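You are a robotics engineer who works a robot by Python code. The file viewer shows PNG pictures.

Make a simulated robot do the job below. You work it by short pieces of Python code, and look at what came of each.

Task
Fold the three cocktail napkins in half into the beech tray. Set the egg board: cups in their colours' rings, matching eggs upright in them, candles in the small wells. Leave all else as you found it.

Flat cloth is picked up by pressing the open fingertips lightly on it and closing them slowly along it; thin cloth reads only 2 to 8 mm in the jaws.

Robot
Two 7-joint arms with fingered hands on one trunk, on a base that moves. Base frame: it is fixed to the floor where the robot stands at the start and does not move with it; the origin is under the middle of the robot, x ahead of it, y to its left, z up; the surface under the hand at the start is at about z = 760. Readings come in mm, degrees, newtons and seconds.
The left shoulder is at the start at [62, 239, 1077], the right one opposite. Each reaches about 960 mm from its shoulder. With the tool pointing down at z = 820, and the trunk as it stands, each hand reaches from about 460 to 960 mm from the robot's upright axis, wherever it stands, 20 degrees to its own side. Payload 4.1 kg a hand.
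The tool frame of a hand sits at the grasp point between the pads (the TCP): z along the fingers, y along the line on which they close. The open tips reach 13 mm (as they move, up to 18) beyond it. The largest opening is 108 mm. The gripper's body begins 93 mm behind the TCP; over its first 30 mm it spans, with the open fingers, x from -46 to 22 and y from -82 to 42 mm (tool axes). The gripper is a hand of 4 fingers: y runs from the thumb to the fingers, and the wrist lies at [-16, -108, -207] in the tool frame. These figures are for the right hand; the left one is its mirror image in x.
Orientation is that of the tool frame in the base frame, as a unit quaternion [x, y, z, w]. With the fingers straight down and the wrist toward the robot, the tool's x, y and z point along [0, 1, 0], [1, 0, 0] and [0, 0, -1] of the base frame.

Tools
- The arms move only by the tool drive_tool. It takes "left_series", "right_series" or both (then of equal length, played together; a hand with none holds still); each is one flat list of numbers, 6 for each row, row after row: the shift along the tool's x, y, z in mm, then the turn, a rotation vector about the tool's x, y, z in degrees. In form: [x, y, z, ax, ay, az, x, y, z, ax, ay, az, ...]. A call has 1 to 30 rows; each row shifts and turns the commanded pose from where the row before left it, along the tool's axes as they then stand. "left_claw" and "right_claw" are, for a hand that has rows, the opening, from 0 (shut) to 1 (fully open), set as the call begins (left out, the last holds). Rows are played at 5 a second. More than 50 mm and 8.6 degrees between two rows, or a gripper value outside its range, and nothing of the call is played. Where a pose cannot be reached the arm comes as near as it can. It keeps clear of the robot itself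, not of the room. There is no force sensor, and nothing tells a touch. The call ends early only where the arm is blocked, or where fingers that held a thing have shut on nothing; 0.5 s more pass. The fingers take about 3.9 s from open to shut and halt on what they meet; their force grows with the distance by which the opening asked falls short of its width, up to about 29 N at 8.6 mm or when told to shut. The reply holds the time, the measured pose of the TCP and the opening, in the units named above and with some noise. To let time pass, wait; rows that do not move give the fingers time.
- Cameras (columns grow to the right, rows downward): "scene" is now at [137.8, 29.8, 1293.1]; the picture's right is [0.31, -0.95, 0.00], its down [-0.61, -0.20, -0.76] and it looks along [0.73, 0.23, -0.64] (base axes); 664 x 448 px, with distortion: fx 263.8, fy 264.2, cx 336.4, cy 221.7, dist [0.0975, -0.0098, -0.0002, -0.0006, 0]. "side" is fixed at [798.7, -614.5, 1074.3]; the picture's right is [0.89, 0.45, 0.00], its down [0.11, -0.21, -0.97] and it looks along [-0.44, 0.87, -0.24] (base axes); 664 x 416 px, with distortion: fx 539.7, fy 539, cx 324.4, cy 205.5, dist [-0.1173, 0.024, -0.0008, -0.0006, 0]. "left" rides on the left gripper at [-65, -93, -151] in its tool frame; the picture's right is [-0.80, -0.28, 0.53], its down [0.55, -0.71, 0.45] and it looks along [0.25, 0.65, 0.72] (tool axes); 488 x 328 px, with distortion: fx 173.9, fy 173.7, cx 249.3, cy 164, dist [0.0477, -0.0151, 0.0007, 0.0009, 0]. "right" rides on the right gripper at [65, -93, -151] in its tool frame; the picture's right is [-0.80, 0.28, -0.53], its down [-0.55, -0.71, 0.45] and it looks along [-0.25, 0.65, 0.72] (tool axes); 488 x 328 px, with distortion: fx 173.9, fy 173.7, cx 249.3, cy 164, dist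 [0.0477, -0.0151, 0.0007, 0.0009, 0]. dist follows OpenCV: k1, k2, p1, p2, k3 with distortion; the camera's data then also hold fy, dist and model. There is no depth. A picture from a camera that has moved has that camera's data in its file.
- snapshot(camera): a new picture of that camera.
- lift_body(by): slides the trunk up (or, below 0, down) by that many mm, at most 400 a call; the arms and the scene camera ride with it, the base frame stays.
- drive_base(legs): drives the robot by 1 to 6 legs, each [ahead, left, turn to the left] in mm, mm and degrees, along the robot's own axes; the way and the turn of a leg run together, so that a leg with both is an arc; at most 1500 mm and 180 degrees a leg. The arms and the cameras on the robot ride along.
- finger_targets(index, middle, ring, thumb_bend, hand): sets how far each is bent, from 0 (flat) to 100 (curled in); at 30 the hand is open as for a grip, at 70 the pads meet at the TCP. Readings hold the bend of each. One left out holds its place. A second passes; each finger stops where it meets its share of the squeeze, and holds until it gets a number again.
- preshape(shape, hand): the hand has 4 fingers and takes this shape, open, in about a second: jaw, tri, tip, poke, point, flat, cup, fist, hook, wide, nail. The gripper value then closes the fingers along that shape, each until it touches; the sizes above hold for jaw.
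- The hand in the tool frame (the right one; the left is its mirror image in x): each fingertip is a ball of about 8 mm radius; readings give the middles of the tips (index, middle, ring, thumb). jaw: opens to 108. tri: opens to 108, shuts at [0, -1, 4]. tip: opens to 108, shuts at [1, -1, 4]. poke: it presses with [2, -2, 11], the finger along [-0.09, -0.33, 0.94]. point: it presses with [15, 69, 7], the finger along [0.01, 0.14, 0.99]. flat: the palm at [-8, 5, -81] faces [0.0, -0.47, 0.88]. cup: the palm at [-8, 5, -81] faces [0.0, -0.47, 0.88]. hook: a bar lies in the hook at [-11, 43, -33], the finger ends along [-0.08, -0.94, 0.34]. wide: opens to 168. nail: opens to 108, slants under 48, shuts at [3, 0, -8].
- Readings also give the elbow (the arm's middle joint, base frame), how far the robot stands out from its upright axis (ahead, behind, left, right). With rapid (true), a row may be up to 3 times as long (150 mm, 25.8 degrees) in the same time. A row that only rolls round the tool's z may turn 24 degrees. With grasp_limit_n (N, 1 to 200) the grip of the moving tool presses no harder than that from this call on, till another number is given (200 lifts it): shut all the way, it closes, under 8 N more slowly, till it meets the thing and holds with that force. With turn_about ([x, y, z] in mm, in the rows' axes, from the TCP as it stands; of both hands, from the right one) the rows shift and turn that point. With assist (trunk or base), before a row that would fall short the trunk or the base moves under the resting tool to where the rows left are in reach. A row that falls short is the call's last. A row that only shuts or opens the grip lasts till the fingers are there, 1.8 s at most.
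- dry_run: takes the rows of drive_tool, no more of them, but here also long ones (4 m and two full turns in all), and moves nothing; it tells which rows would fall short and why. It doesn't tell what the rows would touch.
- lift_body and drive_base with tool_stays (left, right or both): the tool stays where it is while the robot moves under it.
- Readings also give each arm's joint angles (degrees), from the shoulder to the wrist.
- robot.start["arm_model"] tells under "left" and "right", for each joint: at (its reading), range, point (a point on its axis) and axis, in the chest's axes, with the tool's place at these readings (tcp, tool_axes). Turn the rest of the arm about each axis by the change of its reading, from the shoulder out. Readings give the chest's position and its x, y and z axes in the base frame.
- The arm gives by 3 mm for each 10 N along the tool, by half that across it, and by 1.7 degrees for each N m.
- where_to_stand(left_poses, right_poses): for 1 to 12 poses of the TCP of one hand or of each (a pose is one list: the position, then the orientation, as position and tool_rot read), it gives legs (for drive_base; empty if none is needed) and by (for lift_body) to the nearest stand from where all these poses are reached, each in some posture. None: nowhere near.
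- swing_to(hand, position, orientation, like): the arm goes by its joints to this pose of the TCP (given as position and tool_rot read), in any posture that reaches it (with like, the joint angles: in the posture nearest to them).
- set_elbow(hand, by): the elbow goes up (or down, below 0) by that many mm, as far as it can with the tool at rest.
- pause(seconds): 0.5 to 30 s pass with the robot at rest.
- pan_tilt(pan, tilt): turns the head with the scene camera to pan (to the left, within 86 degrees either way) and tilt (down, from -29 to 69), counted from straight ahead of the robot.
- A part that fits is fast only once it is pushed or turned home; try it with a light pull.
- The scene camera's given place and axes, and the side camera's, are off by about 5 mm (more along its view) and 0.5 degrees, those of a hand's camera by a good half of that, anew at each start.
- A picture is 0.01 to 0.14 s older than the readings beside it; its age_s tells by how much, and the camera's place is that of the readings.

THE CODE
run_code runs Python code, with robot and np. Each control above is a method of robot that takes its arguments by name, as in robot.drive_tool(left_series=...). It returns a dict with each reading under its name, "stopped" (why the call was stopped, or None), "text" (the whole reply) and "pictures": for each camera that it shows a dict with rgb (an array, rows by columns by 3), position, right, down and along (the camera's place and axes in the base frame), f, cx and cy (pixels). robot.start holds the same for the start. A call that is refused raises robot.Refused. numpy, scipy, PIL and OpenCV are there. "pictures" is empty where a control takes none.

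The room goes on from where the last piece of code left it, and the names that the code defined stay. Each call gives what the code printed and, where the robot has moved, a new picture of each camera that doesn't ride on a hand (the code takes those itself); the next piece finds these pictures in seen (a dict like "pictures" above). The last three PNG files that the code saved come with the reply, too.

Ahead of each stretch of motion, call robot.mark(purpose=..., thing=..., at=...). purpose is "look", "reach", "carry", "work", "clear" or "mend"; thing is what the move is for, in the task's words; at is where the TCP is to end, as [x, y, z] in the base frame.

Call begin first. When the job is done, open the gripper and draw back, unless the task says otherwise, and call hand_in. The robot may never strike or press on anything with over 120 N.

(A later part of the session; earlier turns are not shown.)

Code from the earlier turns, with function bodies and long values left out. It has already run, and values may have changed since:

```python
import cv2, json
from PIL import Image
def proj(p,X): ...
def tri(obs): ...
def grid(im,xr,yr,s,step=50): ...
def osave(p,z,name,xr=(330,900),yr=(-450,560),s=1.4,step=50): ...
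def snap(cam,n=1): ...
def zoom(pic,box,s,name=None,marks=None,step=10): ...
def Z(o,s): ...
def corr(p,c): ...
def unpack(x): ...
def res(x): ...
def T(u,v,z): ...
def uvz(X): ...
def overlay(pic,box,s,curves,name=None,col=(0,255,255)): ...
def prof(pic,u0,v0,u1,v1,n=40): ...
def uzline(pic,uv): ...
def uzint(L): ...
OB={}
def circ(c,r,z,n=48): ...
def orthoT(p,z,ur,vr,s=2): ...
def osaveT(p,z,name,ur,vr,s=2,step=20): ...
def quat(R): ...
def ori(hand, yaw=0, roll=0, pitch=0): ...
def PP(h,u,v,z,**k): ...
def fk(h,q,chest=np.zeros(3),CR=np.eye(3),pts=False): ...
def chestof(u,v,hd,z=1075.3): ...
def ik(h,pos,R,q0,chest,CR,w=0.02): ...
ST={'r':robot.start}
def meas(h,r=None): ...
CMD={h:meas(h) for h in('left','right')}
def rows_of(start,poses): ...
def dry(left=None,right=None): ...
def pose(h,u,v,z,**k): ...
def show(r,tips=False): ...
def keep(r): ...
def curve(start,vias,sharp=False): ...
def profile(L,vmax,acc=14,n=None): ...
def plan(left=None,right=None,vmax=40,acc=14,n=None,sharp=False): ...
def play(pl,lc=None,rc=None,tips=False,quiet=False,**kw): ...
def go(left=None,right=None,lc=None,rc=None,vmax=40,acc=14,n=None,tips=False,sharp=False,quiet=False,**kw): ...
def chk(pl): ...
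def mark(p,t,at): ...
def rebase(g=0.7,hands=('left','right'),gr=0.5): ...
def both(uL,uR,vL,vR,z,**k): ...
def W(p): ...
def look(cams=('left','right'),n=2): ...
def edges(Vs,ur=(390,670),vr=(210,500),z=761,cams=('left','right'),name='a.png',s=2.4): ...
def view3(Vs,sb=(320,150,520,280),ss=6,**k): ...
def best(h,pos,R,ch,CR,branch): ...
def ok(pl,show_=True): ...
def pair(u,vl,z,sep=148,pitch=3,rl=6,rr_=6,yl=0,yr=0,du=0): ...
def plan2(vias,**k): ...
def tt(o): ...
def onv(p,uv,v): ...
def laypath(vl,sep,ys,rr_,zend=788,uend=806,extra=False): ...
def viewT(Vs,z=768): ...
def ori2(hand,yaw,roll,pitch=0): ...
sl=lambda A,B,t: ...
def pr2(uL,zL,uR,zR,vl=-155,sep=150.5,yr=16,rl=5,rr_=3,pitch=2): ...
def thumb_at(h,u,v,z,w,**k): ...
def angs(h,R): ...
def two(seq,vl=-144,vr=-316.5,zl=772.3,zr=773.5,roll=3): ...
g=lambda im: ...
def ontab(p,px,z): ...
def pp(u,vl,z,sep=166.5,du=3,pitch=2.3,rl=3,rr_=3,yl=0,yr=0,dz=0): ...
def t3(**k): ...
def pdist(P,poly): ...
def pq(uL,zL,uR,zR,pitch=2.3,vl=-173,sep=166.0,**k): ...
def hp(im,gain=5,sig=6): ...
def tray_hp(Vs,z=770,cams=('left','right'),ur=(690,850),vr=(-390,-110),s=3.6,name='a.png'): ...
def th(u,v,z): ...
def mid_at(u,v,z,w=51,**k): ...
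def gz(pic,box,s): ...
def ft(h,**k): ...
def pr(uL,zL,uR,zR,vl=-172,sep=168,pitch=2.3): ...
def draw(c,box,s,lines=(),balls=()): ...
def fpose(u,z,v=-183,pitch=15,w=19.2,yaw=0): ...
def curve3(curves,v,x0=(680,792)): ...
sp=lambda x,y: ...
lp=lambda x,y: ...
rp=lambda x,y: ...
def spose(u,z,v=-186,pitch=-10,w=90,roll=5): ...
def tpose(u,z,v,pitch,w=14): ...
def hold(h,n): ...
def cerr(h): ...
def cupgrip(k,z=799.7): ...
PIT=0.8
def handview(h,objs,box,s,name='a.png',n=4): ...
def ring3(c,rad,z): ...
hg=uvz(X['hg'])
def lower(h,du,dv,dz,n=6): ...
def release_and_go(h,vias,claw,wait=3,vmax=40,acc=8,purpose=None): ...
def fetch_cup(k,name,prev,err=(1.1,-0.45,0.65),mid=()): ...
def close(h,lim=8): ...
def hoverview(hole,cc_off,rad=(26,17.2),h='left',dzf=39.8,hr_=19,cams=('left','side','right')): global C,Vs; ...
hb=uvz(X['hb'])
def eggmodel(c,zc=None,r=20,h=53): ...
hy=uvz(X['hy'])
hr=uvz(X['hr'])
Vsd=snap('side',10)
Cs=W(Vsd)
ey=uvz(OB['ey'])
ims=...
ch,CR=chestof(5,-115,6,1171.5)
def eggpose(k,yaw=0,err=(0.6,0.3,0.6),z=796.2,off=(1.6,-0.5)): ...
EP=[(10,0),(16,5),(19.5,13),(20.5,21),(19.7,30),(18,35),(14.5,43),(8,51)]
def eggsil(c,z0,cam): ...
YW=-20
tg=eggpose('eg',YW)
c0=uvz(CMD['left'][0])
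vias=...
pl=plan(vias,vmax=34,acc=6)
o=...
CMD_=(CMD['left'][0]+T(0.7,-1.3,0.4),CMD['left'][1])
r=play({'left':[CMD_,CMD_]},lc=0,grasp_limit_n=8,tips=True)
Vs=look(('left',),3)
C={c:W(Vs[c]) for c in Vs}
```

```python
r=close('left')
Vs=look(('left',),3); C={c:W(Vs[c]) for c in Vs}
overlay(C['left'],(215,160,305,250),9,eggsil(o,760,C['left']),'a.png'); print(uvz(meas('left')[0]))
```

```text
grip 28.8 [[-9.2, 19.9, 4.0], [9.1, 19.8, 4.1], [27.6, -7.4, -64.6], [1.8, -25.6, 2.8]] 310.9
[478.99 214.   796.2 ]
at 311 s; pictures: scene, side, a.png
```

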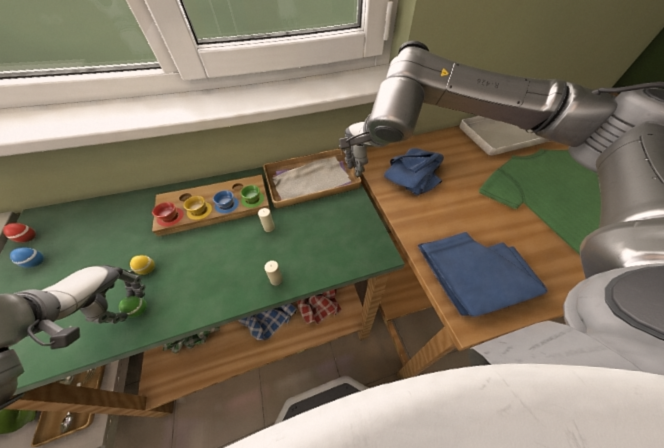

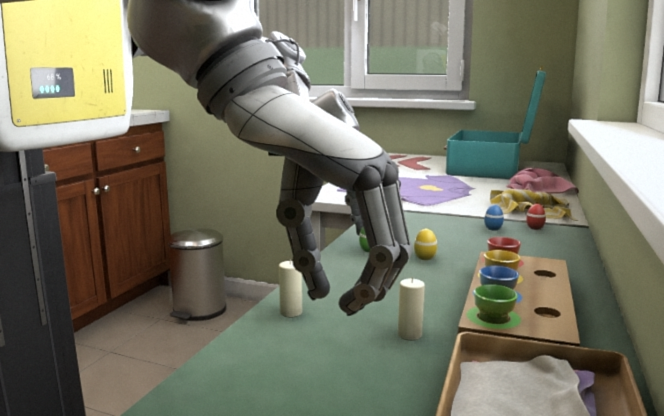

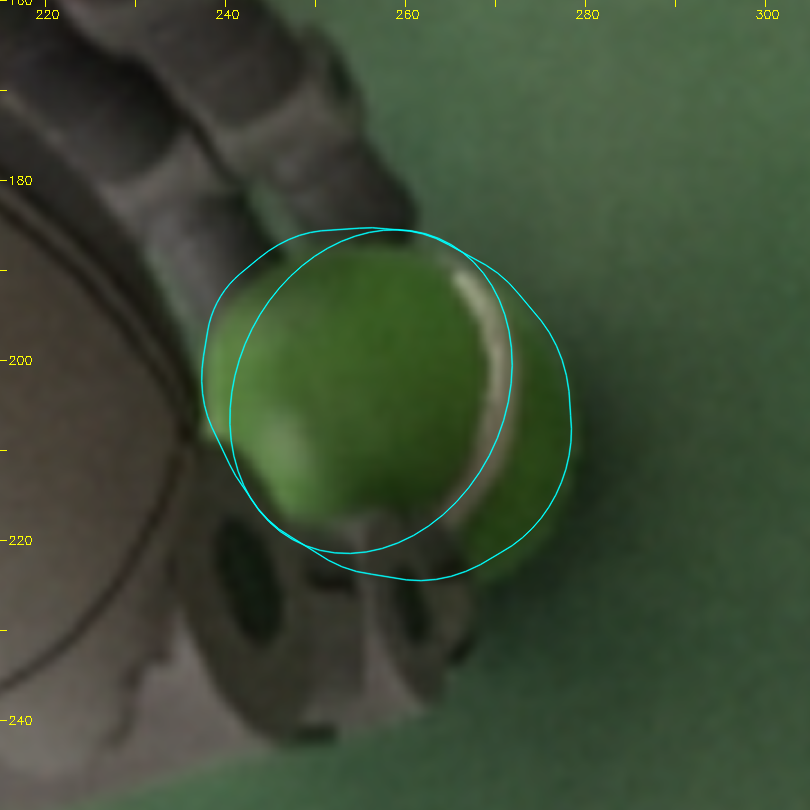

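```python
c0=uvz(CMD['left'][0])
Lv=[pose('left',c0[0]+1,c0[1]-1,822,pitch=PIT,yaw=YW),pose('left',505,180,858,pitch=PIT,yaw=-17),pose('left',610,60,874,pitch=PIT,yaw=-8),pose('left',700,-45,872,pitch=PIT,yaw=-1),pose('left',715.7,-60.8,861.5,pitch=PIT)]
pl=plan(Lv,vmax=32,acc=5); print(len(pl['left']),ok(pl))
mark('carry','green egg',T(715.7,-60.8,861.5))
r=play(pl,quiet=True); print(r['left_gripper_width'],r['left_fingertips'],cerr('left'),r.get('stopped'))
def eggview(cup,off,dz=36.2,cams=('left','side','right'),h='left'):
    global Vs,C
    Vs=look(cams,4); C={c:W(Vs[c]) for c in Vs}
    tc=uvz(meas(h)[0]); cc=tc[:2]+np.array(off); z0=tc[2]-dz; ims=[]
    for c in cams:
        objs=eggsil(cc,z0,C[c])+[ring3(cup,26,819.3)]
        P_=np.vstack([proj(C[c],o_) for o_ in objs]); m=(P_.min(0)+P_.max(0))/2; half=(P_.max(0)-P_.min(0)).max()/2+6
        ims.append(cv2.resize(g(overlay(C[c],(m[0]-half,m[1]-half,m[0]+half,m[1]+half),650/(2*half),objs)),(650,650)))
    Image.fromarray(np.hstack(ims)).save('a.png'); print('tcp',tc.round(1),'model centre',cc.round(1),'bottom z',round(z0,1),'cup',np.round(cup[:2],1))
eggview(hg,(-3.2,0.4))
```

```text
19 True
26.8 [[-9.6, 20.0, 5.3], [9.5, 19.4, 4.5], [28.0, -4.2, -71.1], [1.8, -25.6, 2.8]] [-0.59 -0.49  0.3 ] None
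tcp [715.1 -61.3 861.8] model centre [711.9 -60.9] bottom z 825.6 cup [712.4 -59.7]
at 315 s; pictures: scene, side, a.png
```

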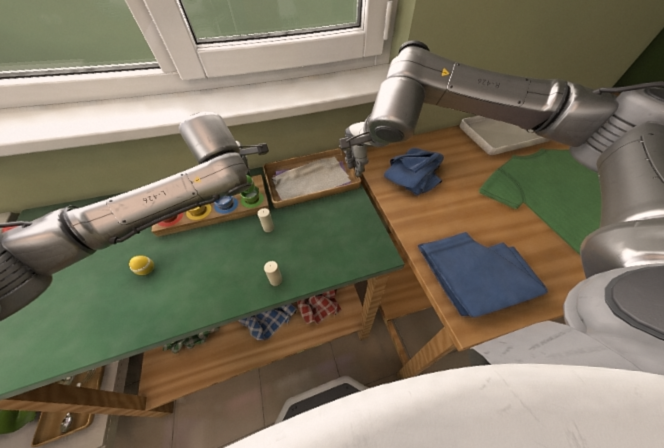

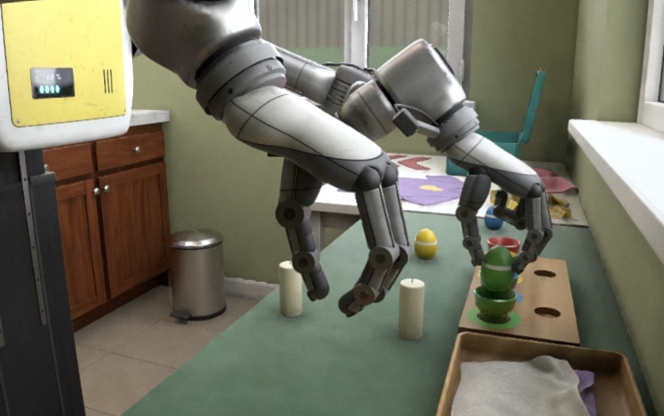

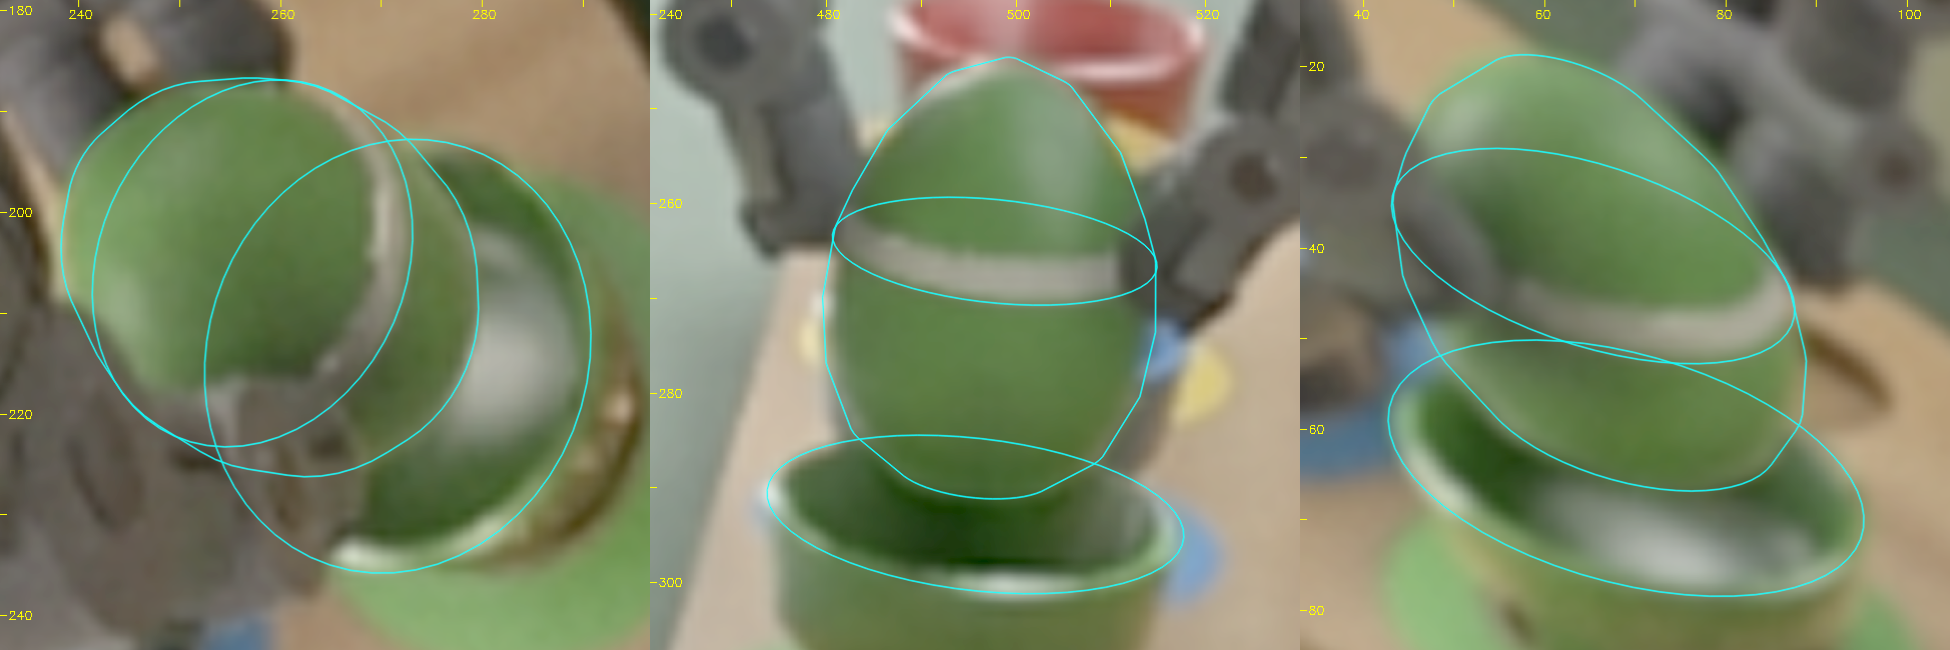

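```python
mark('carry','green egg',CMD['left'][0]+T(0.4,1.0,-28))
r=play({'left':lower('left',0.4,1.0,-28,n=8)},quiet=True); print(r['left_gripper_width'],r['left_fingertips'],cerr('left'),r.get('stopped'))
eggview(hg,(-3.2,0.4))
```

```text
28.0 [[-10.2, 18.7, 4.3], [9.3, 19.6, 3.4], [28.0, -4.2, -71.1], [1.8, -25.6, 2.8]] [-0.78 -0.5   2.  ] None
tcp [715.3 -60.3 835.5] model centre [712.1 -59.9] bottom z 799.3 cup [712.4 -59.7]
at 317 s; pictures: scene, side, a.png
```

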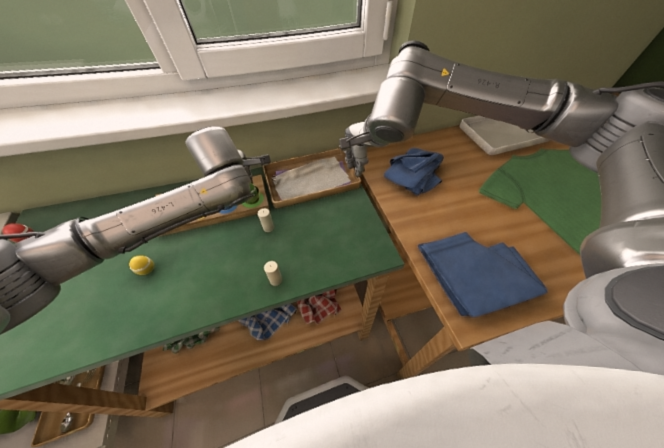

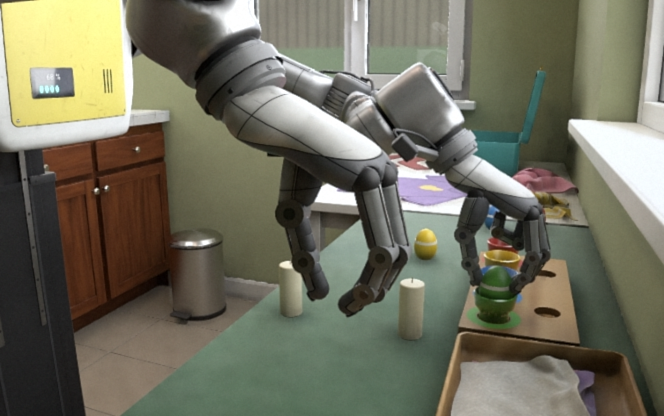

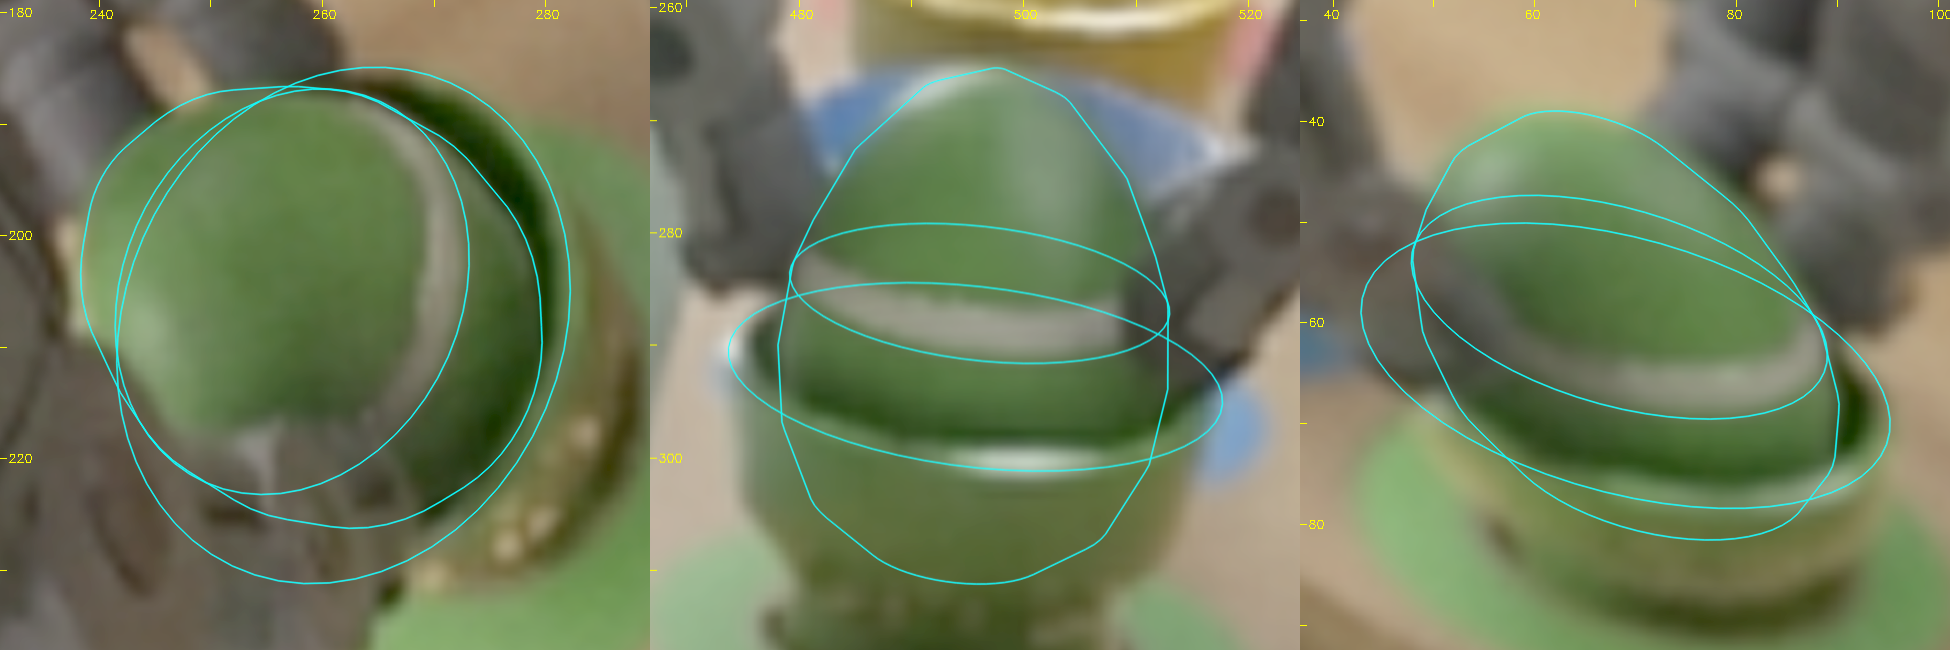

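```python
def let_go(h,name,w,dz=0.0):
    mark('clear',name,CMD[h][0]+T(0,0,20))
    p=(CMD[h][0]+T(0,0,dz),CMD[h][1])
    r=play({h:[p,p] if dz==0 else [p,p,p,p,p]},**{('lc' if h=='left' else 'rc'):w/108},quiet=True); print('open',r[h+'_gripper_width'],r['time']); return r
tg=eggpose('eb',0,err=(0.9,0.3,0.7),off=(2.6,-0.5)); c0=uvz(CMD['left'][0])
let_go('left','green egg',54,dz=1.4)
vias=[pose('left',c0[0],c0[1]+1,c0[2]+26,pitch=PIT),pose('left',711,40,872,pitch=PIT),pose('left',694,330,866,pitch=PIT),pose('left',tg[0]+0.5,tg[1]-8,838,pitch=PIT),pose('left',tg[0],tg[1],814,pitch=PIT),pose('left',*tg,pitch=PIT)]
pl=plan(vias,vmax=44,acc=7); print(len(pl['left']))
if ok(pl):
    mark('reach','blue egg',T(*tg))
    r=play(pl,quiet=True); print(uvz(meas('left')[0]),cerr('left'))
    Vs=look(('left','side'),3); C={c:W(Vs[c]) for c in Vs}; o=uvz(OB['eb'])
    Image.fromarray(np.hstack([overlay(C['left'],(215,160,305,250),8,eggsil(o,760,C['left'])),overlay(C['side'],(460,255,532,327),10,eggsil(hg,800.1,C['side']))])).save('a.png')
```

```text
open 54.0 318.8
19
[683.61 445.48 796.7 ] [0.97 0.35 1.2 ]
at 324 s; pictures: scene, side, a.png
```

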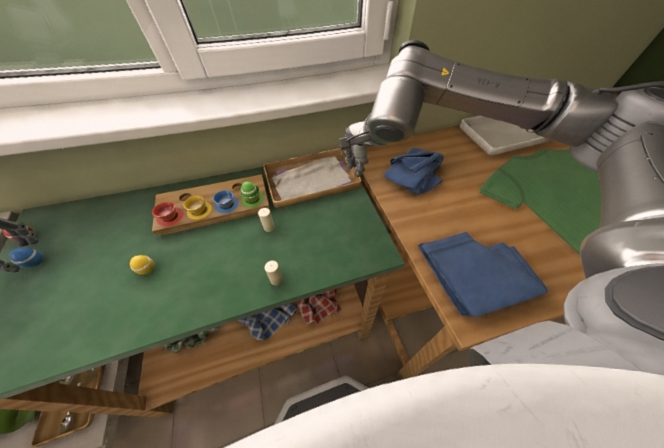

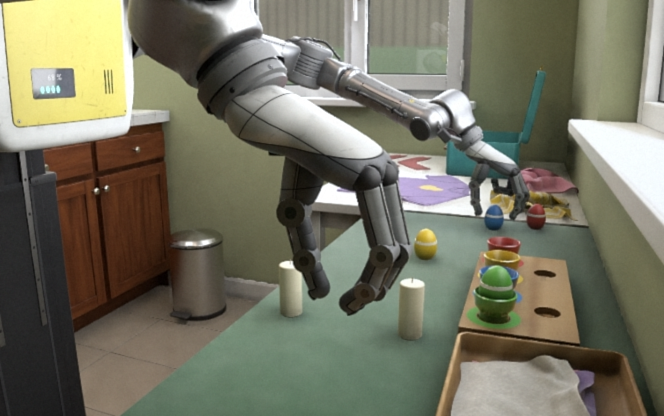

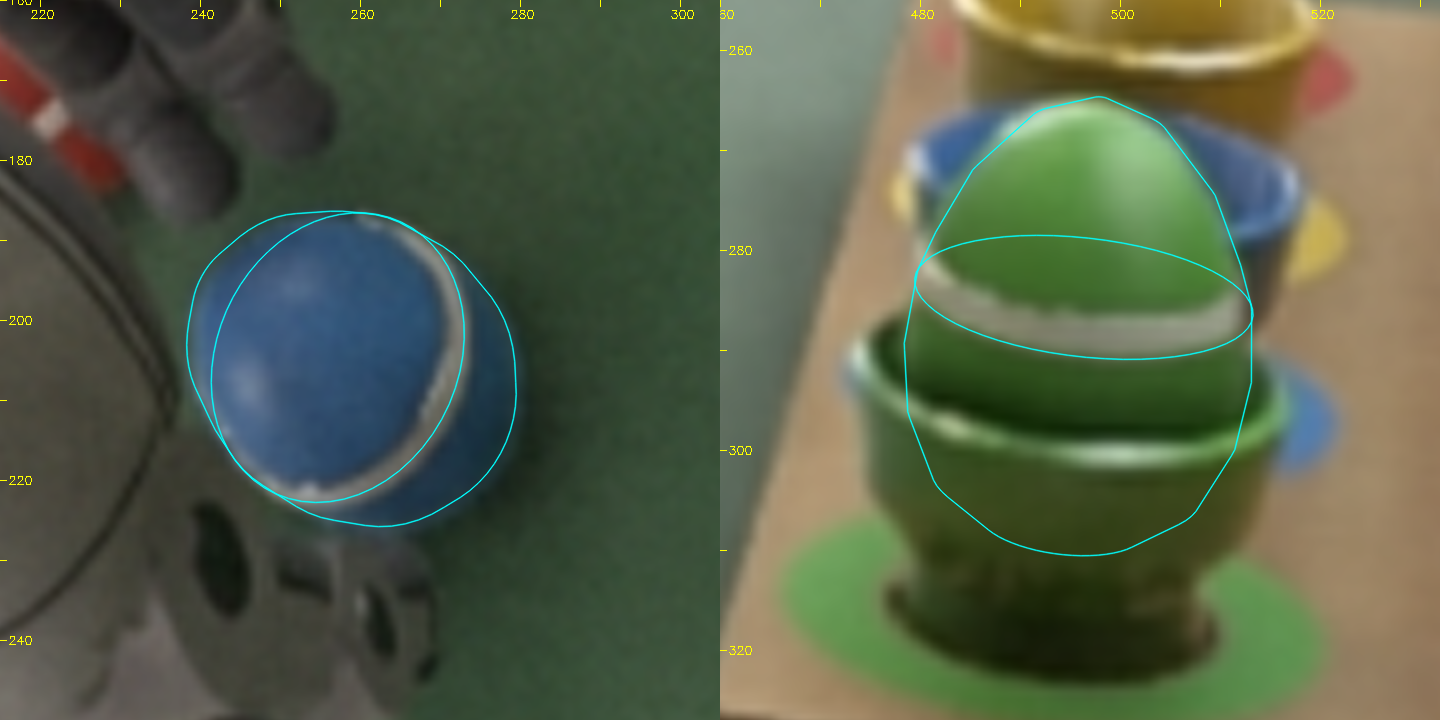

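```python
mark('reach','blue egg',CMD['left'][0]); r=close('left')
assert 24<r['left_gripper_width']<33
c0=uvz(CMD['left'][0]); zg=uvz(meas('left')[0])[2]
Lv=[pose('left',c0[0]+1,c0[1]-2,824,pitch=PIT),pose('left',688,395,860,pitch=PIT),pose('left',703,220,876,pitch=PIT),pose('left',714,35,872,pitch=PIT),pose('left',715.7,12.3,862,pitch=PIT)]
pl=plan(Lv,vmax=36,acc=6); print(len(pl['left']),ok(pl))
mark('carry','blue egg',T(715.7,12.3,862))
r=play(pl,quiet=True); print(r['left_gripper_width'],r['left_fingertips'],cerr('left'),r.get('stopped'))
eggview(hb,(-3.4,0.0),dz=zg-760,cams=('left','side','scene'))
```

```text
grip 28.8 [[-9.3, 20.1, 4.0], [9.2, 18.9, 3.9], [27.5, -7.1, -63.7], [1.1, -25.7, 3.2]] 325.5
19 True
26.8 [[-10.3, 20.4, 4.9], [8.7, 17.7, 4.1], [27.4, -4.6, -71.1], [1.1, -25.7, 3.2]] [-0.74  0.54  0.6 ] None
tcp [715.   12.8 862.6] model centre [711.6  12.8] bottom z 826.3 cup [712.2  12.5]
at 331 s; pictures: scene, side, a.png
```

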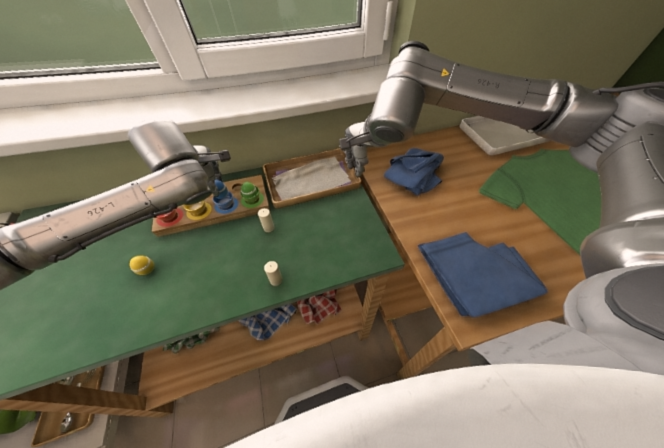

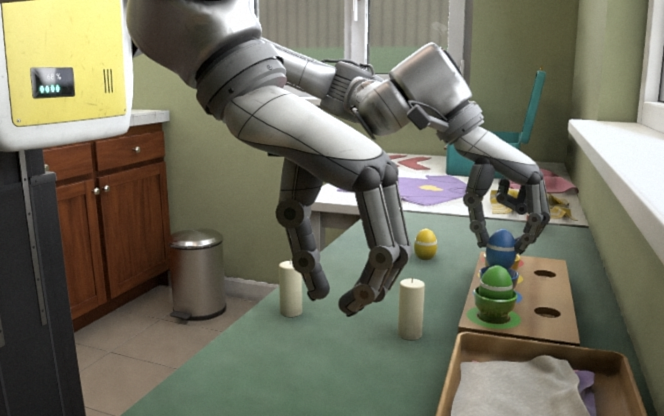

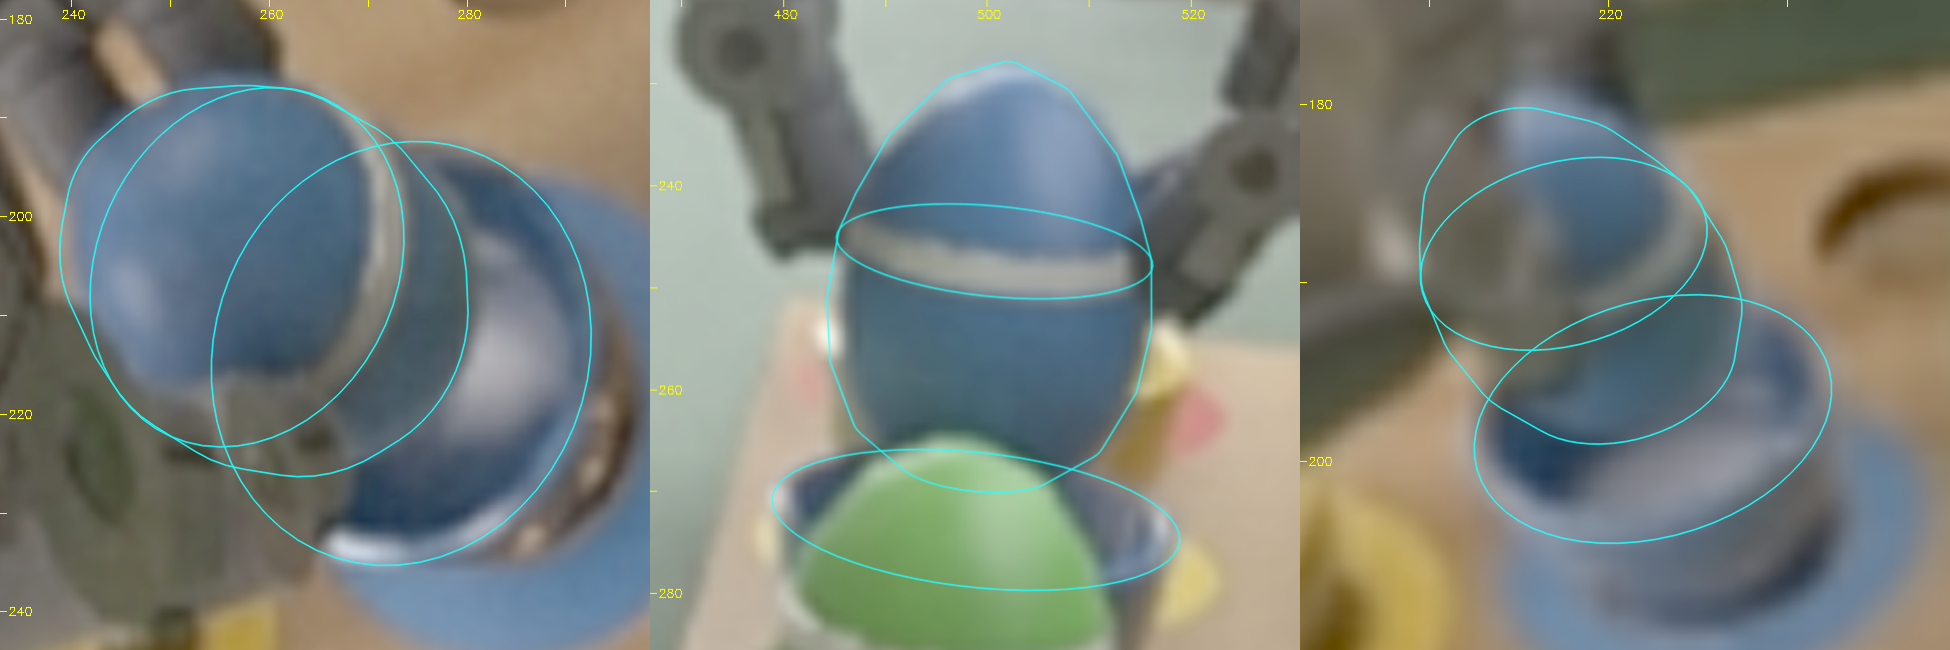

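```python
mark('carry','blue egg',CMD['left'][0]+T(0.4,0,-26.4))
r=play({'left':lower('left',0.4,0,-26.4,n=8)},quiet=True); print(r['left_gripper_width'],r['left_fingertips'],cerr('left'),r.get('stopped'))
eggview(hb,(-3.2,-0.2),dz=zg-760,cams=('left','side'))
```

```text
27.6 [[-9.6, 20.4, 3.5], [8.7, 17.7, 4.1], [27.4, -4.6, -71.1], [1.1, -25.7, 3.2]] [-0.86  0.31  0.7 ] None
tcp [715.2  12.6 836.3] model centre [712.   12.4] bottom z 800.0 cup [712.2  12.5]
at 333 s; pictures: scene, side, a.png
```

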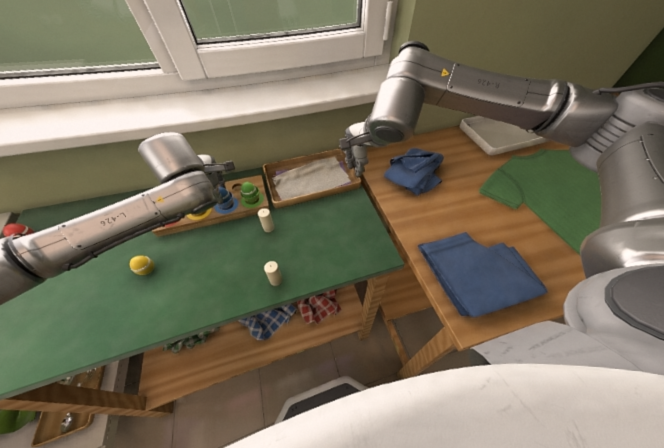

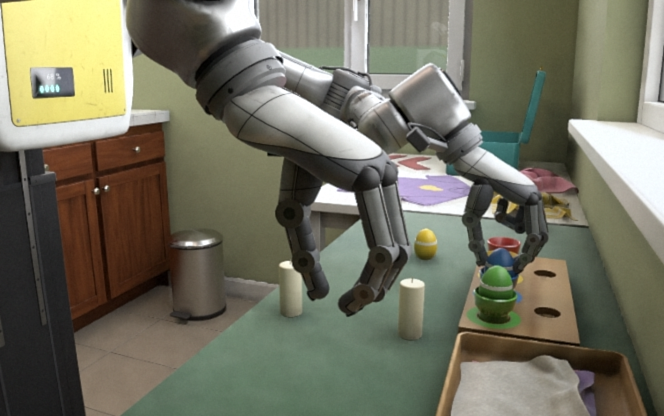

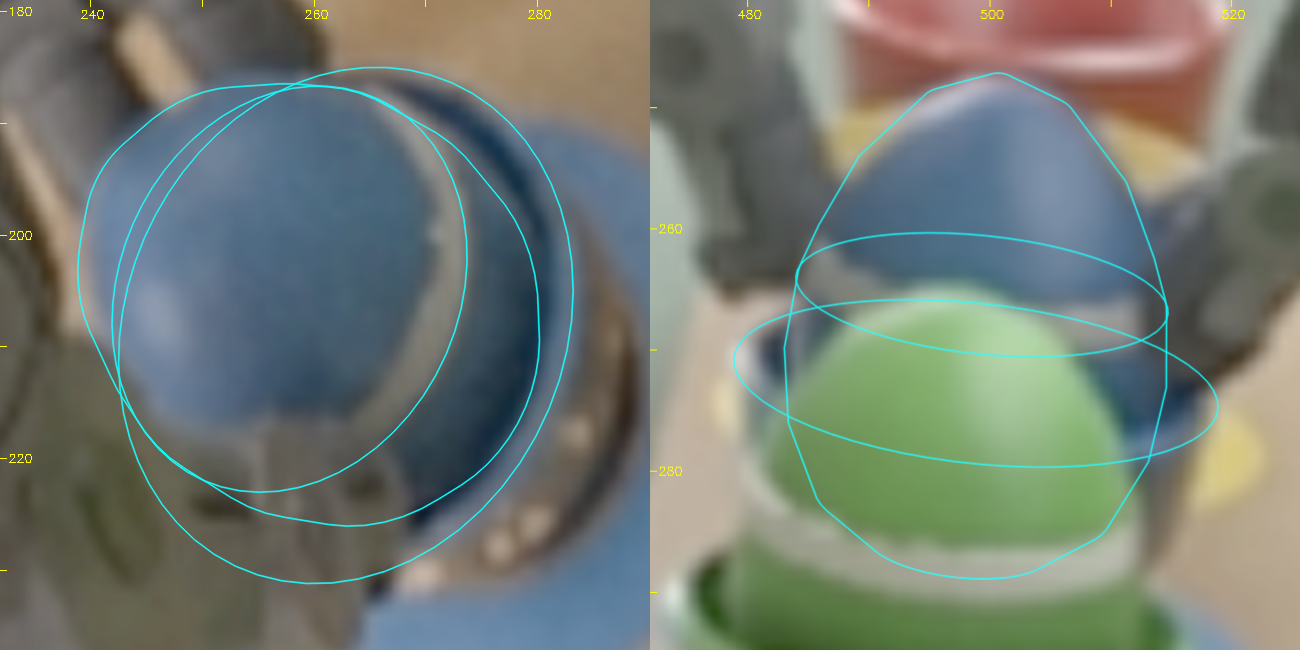

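```python
tg=eggpose('ey',0,err=(0.2,1.0,0.5),off=(2.6,-0.5)); c0=uvz(CMD['left'][0])
let_go('left','blue egg',54)
vias=[pose('left',c0[0],c0[1]+2,c0[2]+26,pitch=PIT),pose('left',703,62,872,pitch=PIT),pose('left',625,168,860,pitch=PIT),pose('left',tg[0]+3,tg[1]-4,836,pitch=PIT),pose('left',tg[0],tg[1],814,pitch=PIT),pose('left',*tg,pitch=PIT)]
pl=plan(vias,vmax=36,acc=6); print(len(pl['left']))
assert ok(pl)
mark('reach','yellow egg',T(*tg))
r=play(pl,quiet=True); tc=uvz(meas('left')[0]); print(tc,cerr('left'))
o=uvz(OB['ey']); Vl=W(snap('left',2)); overlay(Vl,(215,160,305,250),7,eggsil(o,760,Vl),'b.png')
assert not r.get('stopped') and np.abs(tc[:2]-o[:2]-[2.6,-0.5]).max()<1.5
r=close('left'); assert 24<r['left_gripper_width']<33
c0=uvz(CMD['left'][0]); zg=uvz(meas('left')[0])[2]
Lv=[pose('left',c0[0]+1,c0[1]-1,824,pitch=PIT),pose('left',605,186,860,pitch=PIT),pose('left',670,125,873,pitch=PIT),pose('left',709,90,871,pitch=PIT),pose('left',715.9,84.4,862,pitch=PIT)]
pl=plan(Lv,vmax=30,acc=5); print(len(pl['left']),ok(pl))
mark('carry','yellow egg',T(715.9,84.4,862))
r=play(pl,quiet=True); print(r['left_gripper_width'],r['left_fingertips'],cerr('left'),r.get('stopped'))
eggview(hy,(-3.2,0.0),dz=zg-760,cams=('left','side'))
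```

```text
open 54.0 334.2
15
[581.55 209.16 796.  ] [0.32 1.07 0.3 ]
grip 27.2 [[-9.1, 20.2, 4.7], [10.1, 20.0, 3.8], [26.2, -7.6, -65.0], [2.1, -24.5, 2.9]] 340.0
14 True
28.0 [[-9.7, 20.6, 4.4], [10.1, 20.0, 3.8], [27.5, -4.4, -71.1], [2.1, -24.5, 2.9]] [ 0.32 -0.2  -0.1 ] None
tcp [716.2  84.2 861.9] model centre [713.   84.2] bottom z 825.6 cup [712.2  84.7]
at 343 s; pictures: scene, side, b.png, a.png
```

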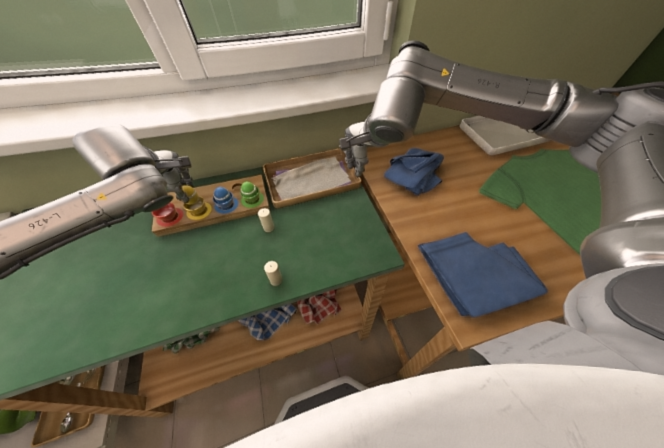

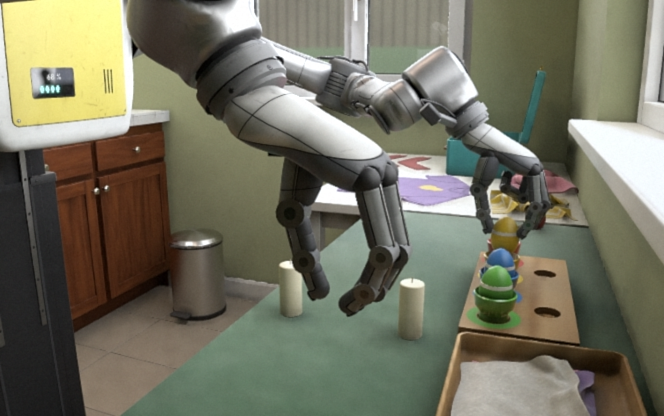

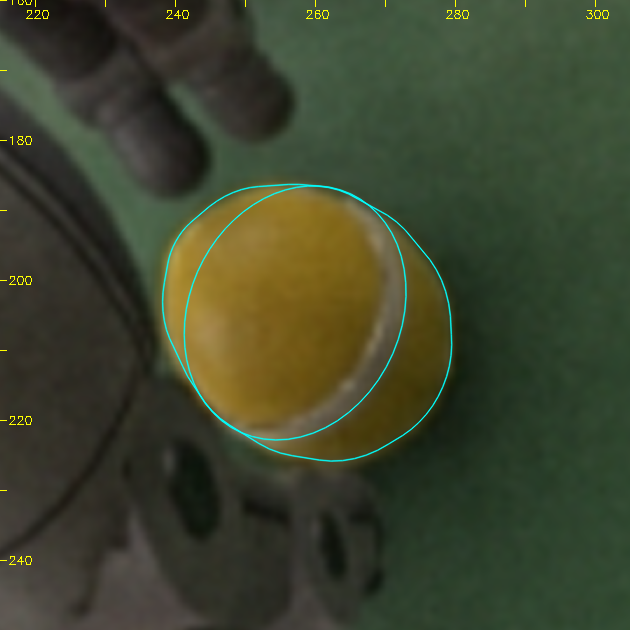

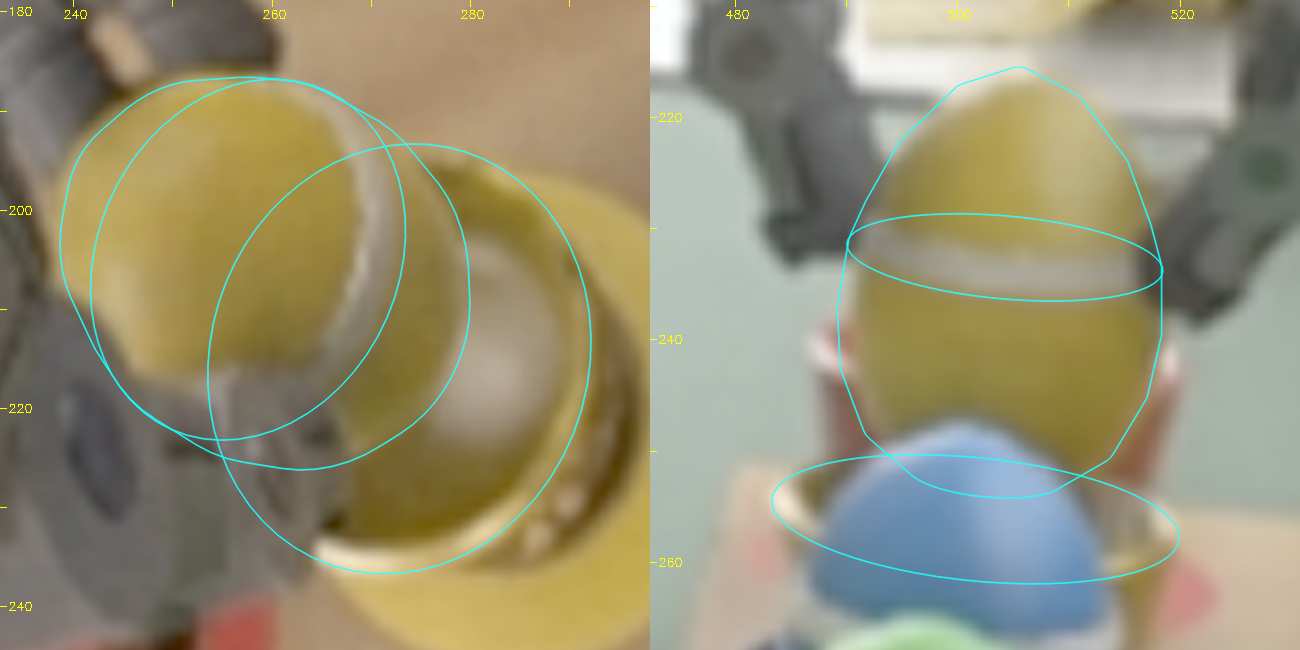

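```python
mark('carry','yellow egg',CMD['left'][0]+T(-1.2,0,-26.0))
r=play({'left':lower('left',-1.2,0,-26.0,n=8)},quiet=True); print(r['left_gripper_width'],r['left_fingertips'],cerr('left'),r.get('stopped'))
eggview(hy,(-2.7,0.6),dz=zg-760,cams=('left','side'))
```

```text
28.0 [[-9.7, 20.6, 4.4], [10.1, 20.0, 3.8], [27.5, -4.4, -71.1], [2.1, -24.5, 2.9]] [ 0.33 -0.08  0.1 ] None
tcp [715.   84.3 836.1] model centre [712.3  84.9] bottom z 799.8 cup [712.2  84.7]
at 346 s; pictures: scene, side, a.png
```

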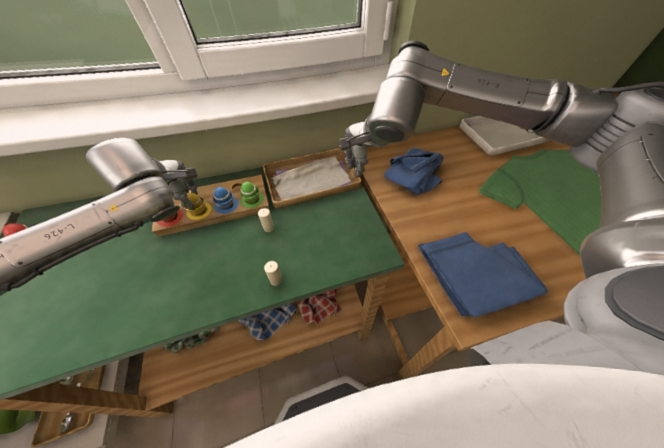

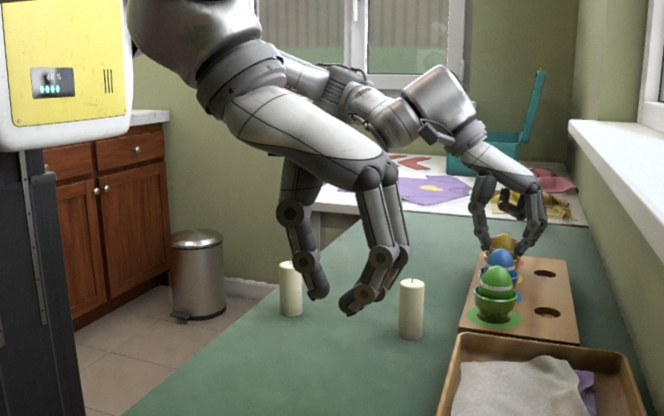

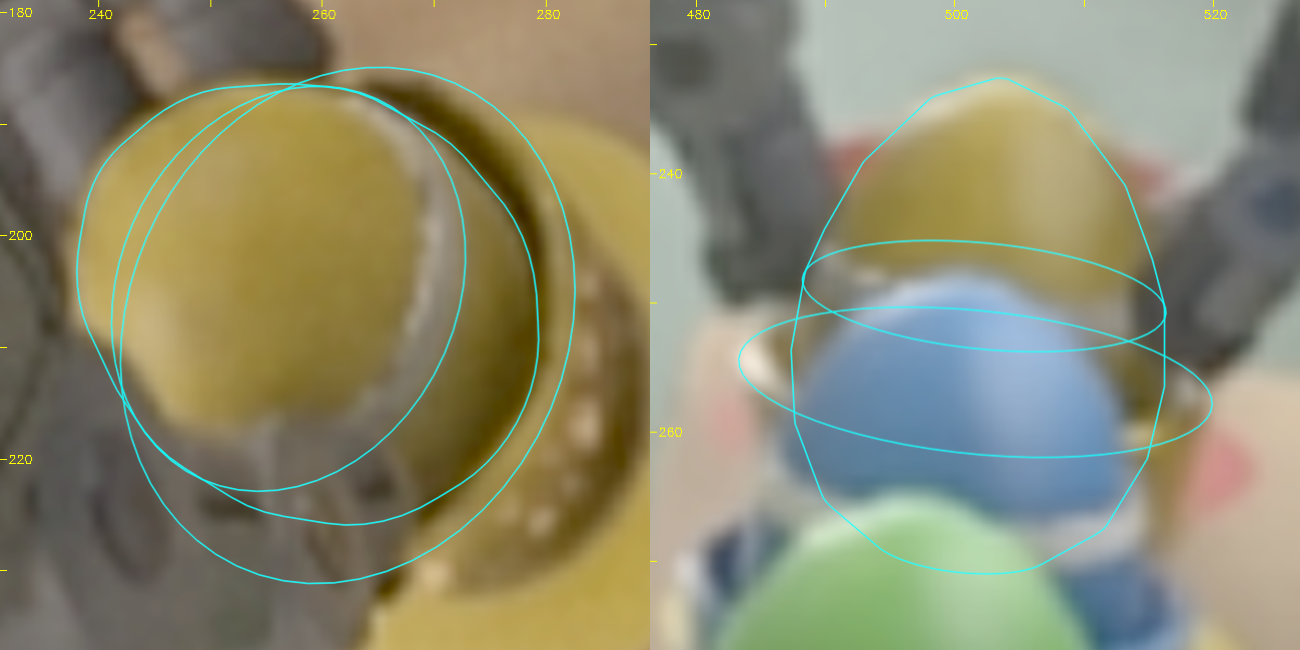

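```python
YW=8; tg=eggpose('er',YW,err=(1.2,0.3,1.0),off=(2.2,-0.8)); c0=uvz(CMD['left'][0])
let_go('left','yellow egg',54)
vias=[pose('left',c0[0],c0[1]+2,c0[2]+26,pitch=PIT),pose('left',722,170,869,pitch=PIT,yaw=2),pose('left',750,400,853,pitch=PIT,yaw=7),pose('left',tg[0]-2,tg[1]-6,832,pitch=PIT,yaw=YW),pose('left',tg[0],tg[1],813,pitch=PIT,yaw=YW),pose('left',*tg,pitch=PIT,yaw=YW)]
pl=plan(vias,vmax=42,acc=7); print(len(pl['left']))
assert ok(pl)
mark('reach','red egg',T(*tg))
r=play(pl,quiet=True); tc=uvz(meas('left')[0]); print(tc,cerr('left'),r.get('stopped'))
o=uvz(OB['er']); Vl=W(snap('left',2)); overlay(Vl,(215,160,305,250),7,eggsil(o,760,Vl),'b.png')
```

```text
open 53.2 347.3
17
[769.97 483.67 795.5 ] [1.29 0.25 0.3 ] None
at 352 s; pictures: scene, side, b.png
```

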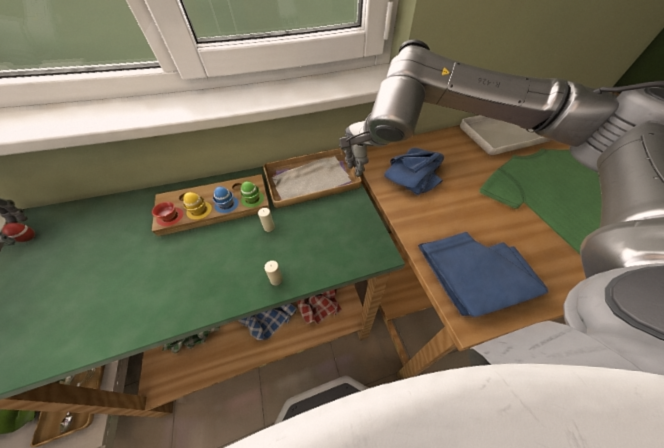

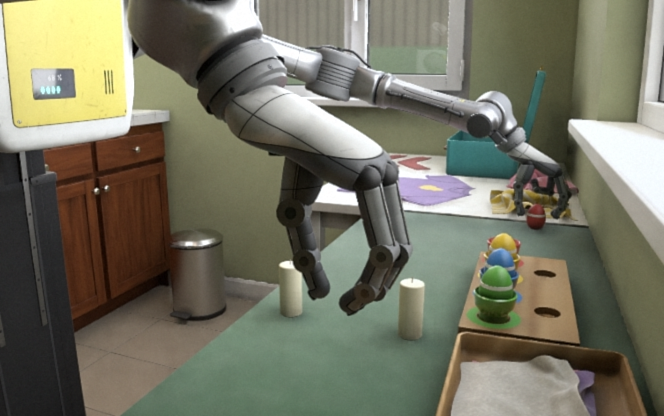

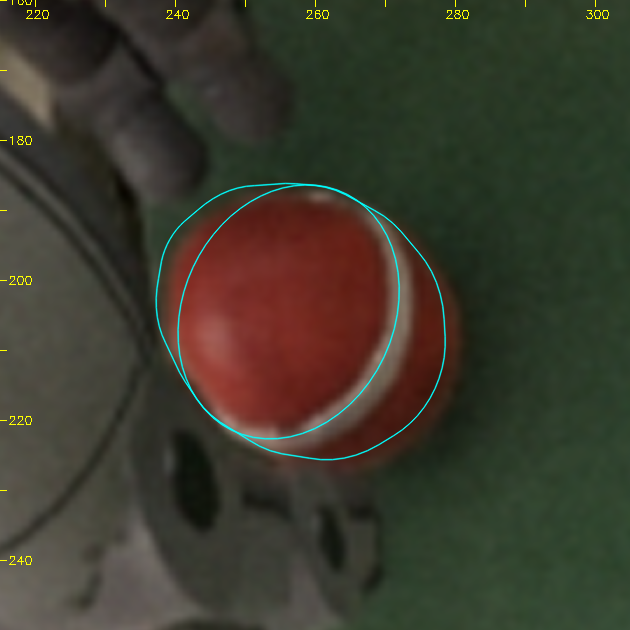

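```python
p=(CMD['left'][0]+T(-0.8,-1.4,0.2),CMD['left'][1])
r=play({'left':[p]*7},lc=0,grasp_limit_n=8,quiet=True); print(r['left_gripper_width'],r['left_fingertips'],r['time'])
assert 24<r['left_gripper_width']<32
c0=uvz(CMD['left'][0]); zg=uvz(meas('left')[0])[2]
Lv=[pose('left',c0[0]-3,c0[1]-2,823,pitch=PIT,yaw=YW),pose('left',750,435,856,pitch=PIT,yaw=6),pose('left',730,300,872,pitch=PIT,yaw=3),pose('left',717,180,871,pitch=PIT),pose('left',715.0,156.7,862,pitch=PIT)]
pl=plan(Lv,vmax=35,acc=6); print(len(pl['left']),ok(pl))
mark('carry','red egg',T(715.0,156.7,862))
r=play(pl,quiet=True); print(r['left_gripper_width'],r['left_fingertips'],cerr('left'),r.get('stopped'))
eggview(hr,(-3.2,0.0),dz=zg-760,cams=('left','side'))
```

```text
26.4 [[-11.0, 20.2, 4.8], [9.5, 18.5, 4.5], [26.4, -7.4, -65.7], [1.7, -25.5, 3.0]] 353.8
17 True
26.4 [[-10.3, 21.3, 4.7], [8.8, 19.5, 4.3], [27.4, -3.9, -71.0], [1.7, -25.5, 3.0]] [0.29 0.89 0.6 ] None
tcp [715.3 157.6 862.6] model centre [712.1 157.6] bottom z 826.0 cup [712.3 157. ]
at 358 s; pictures: scene, side, a.png
```

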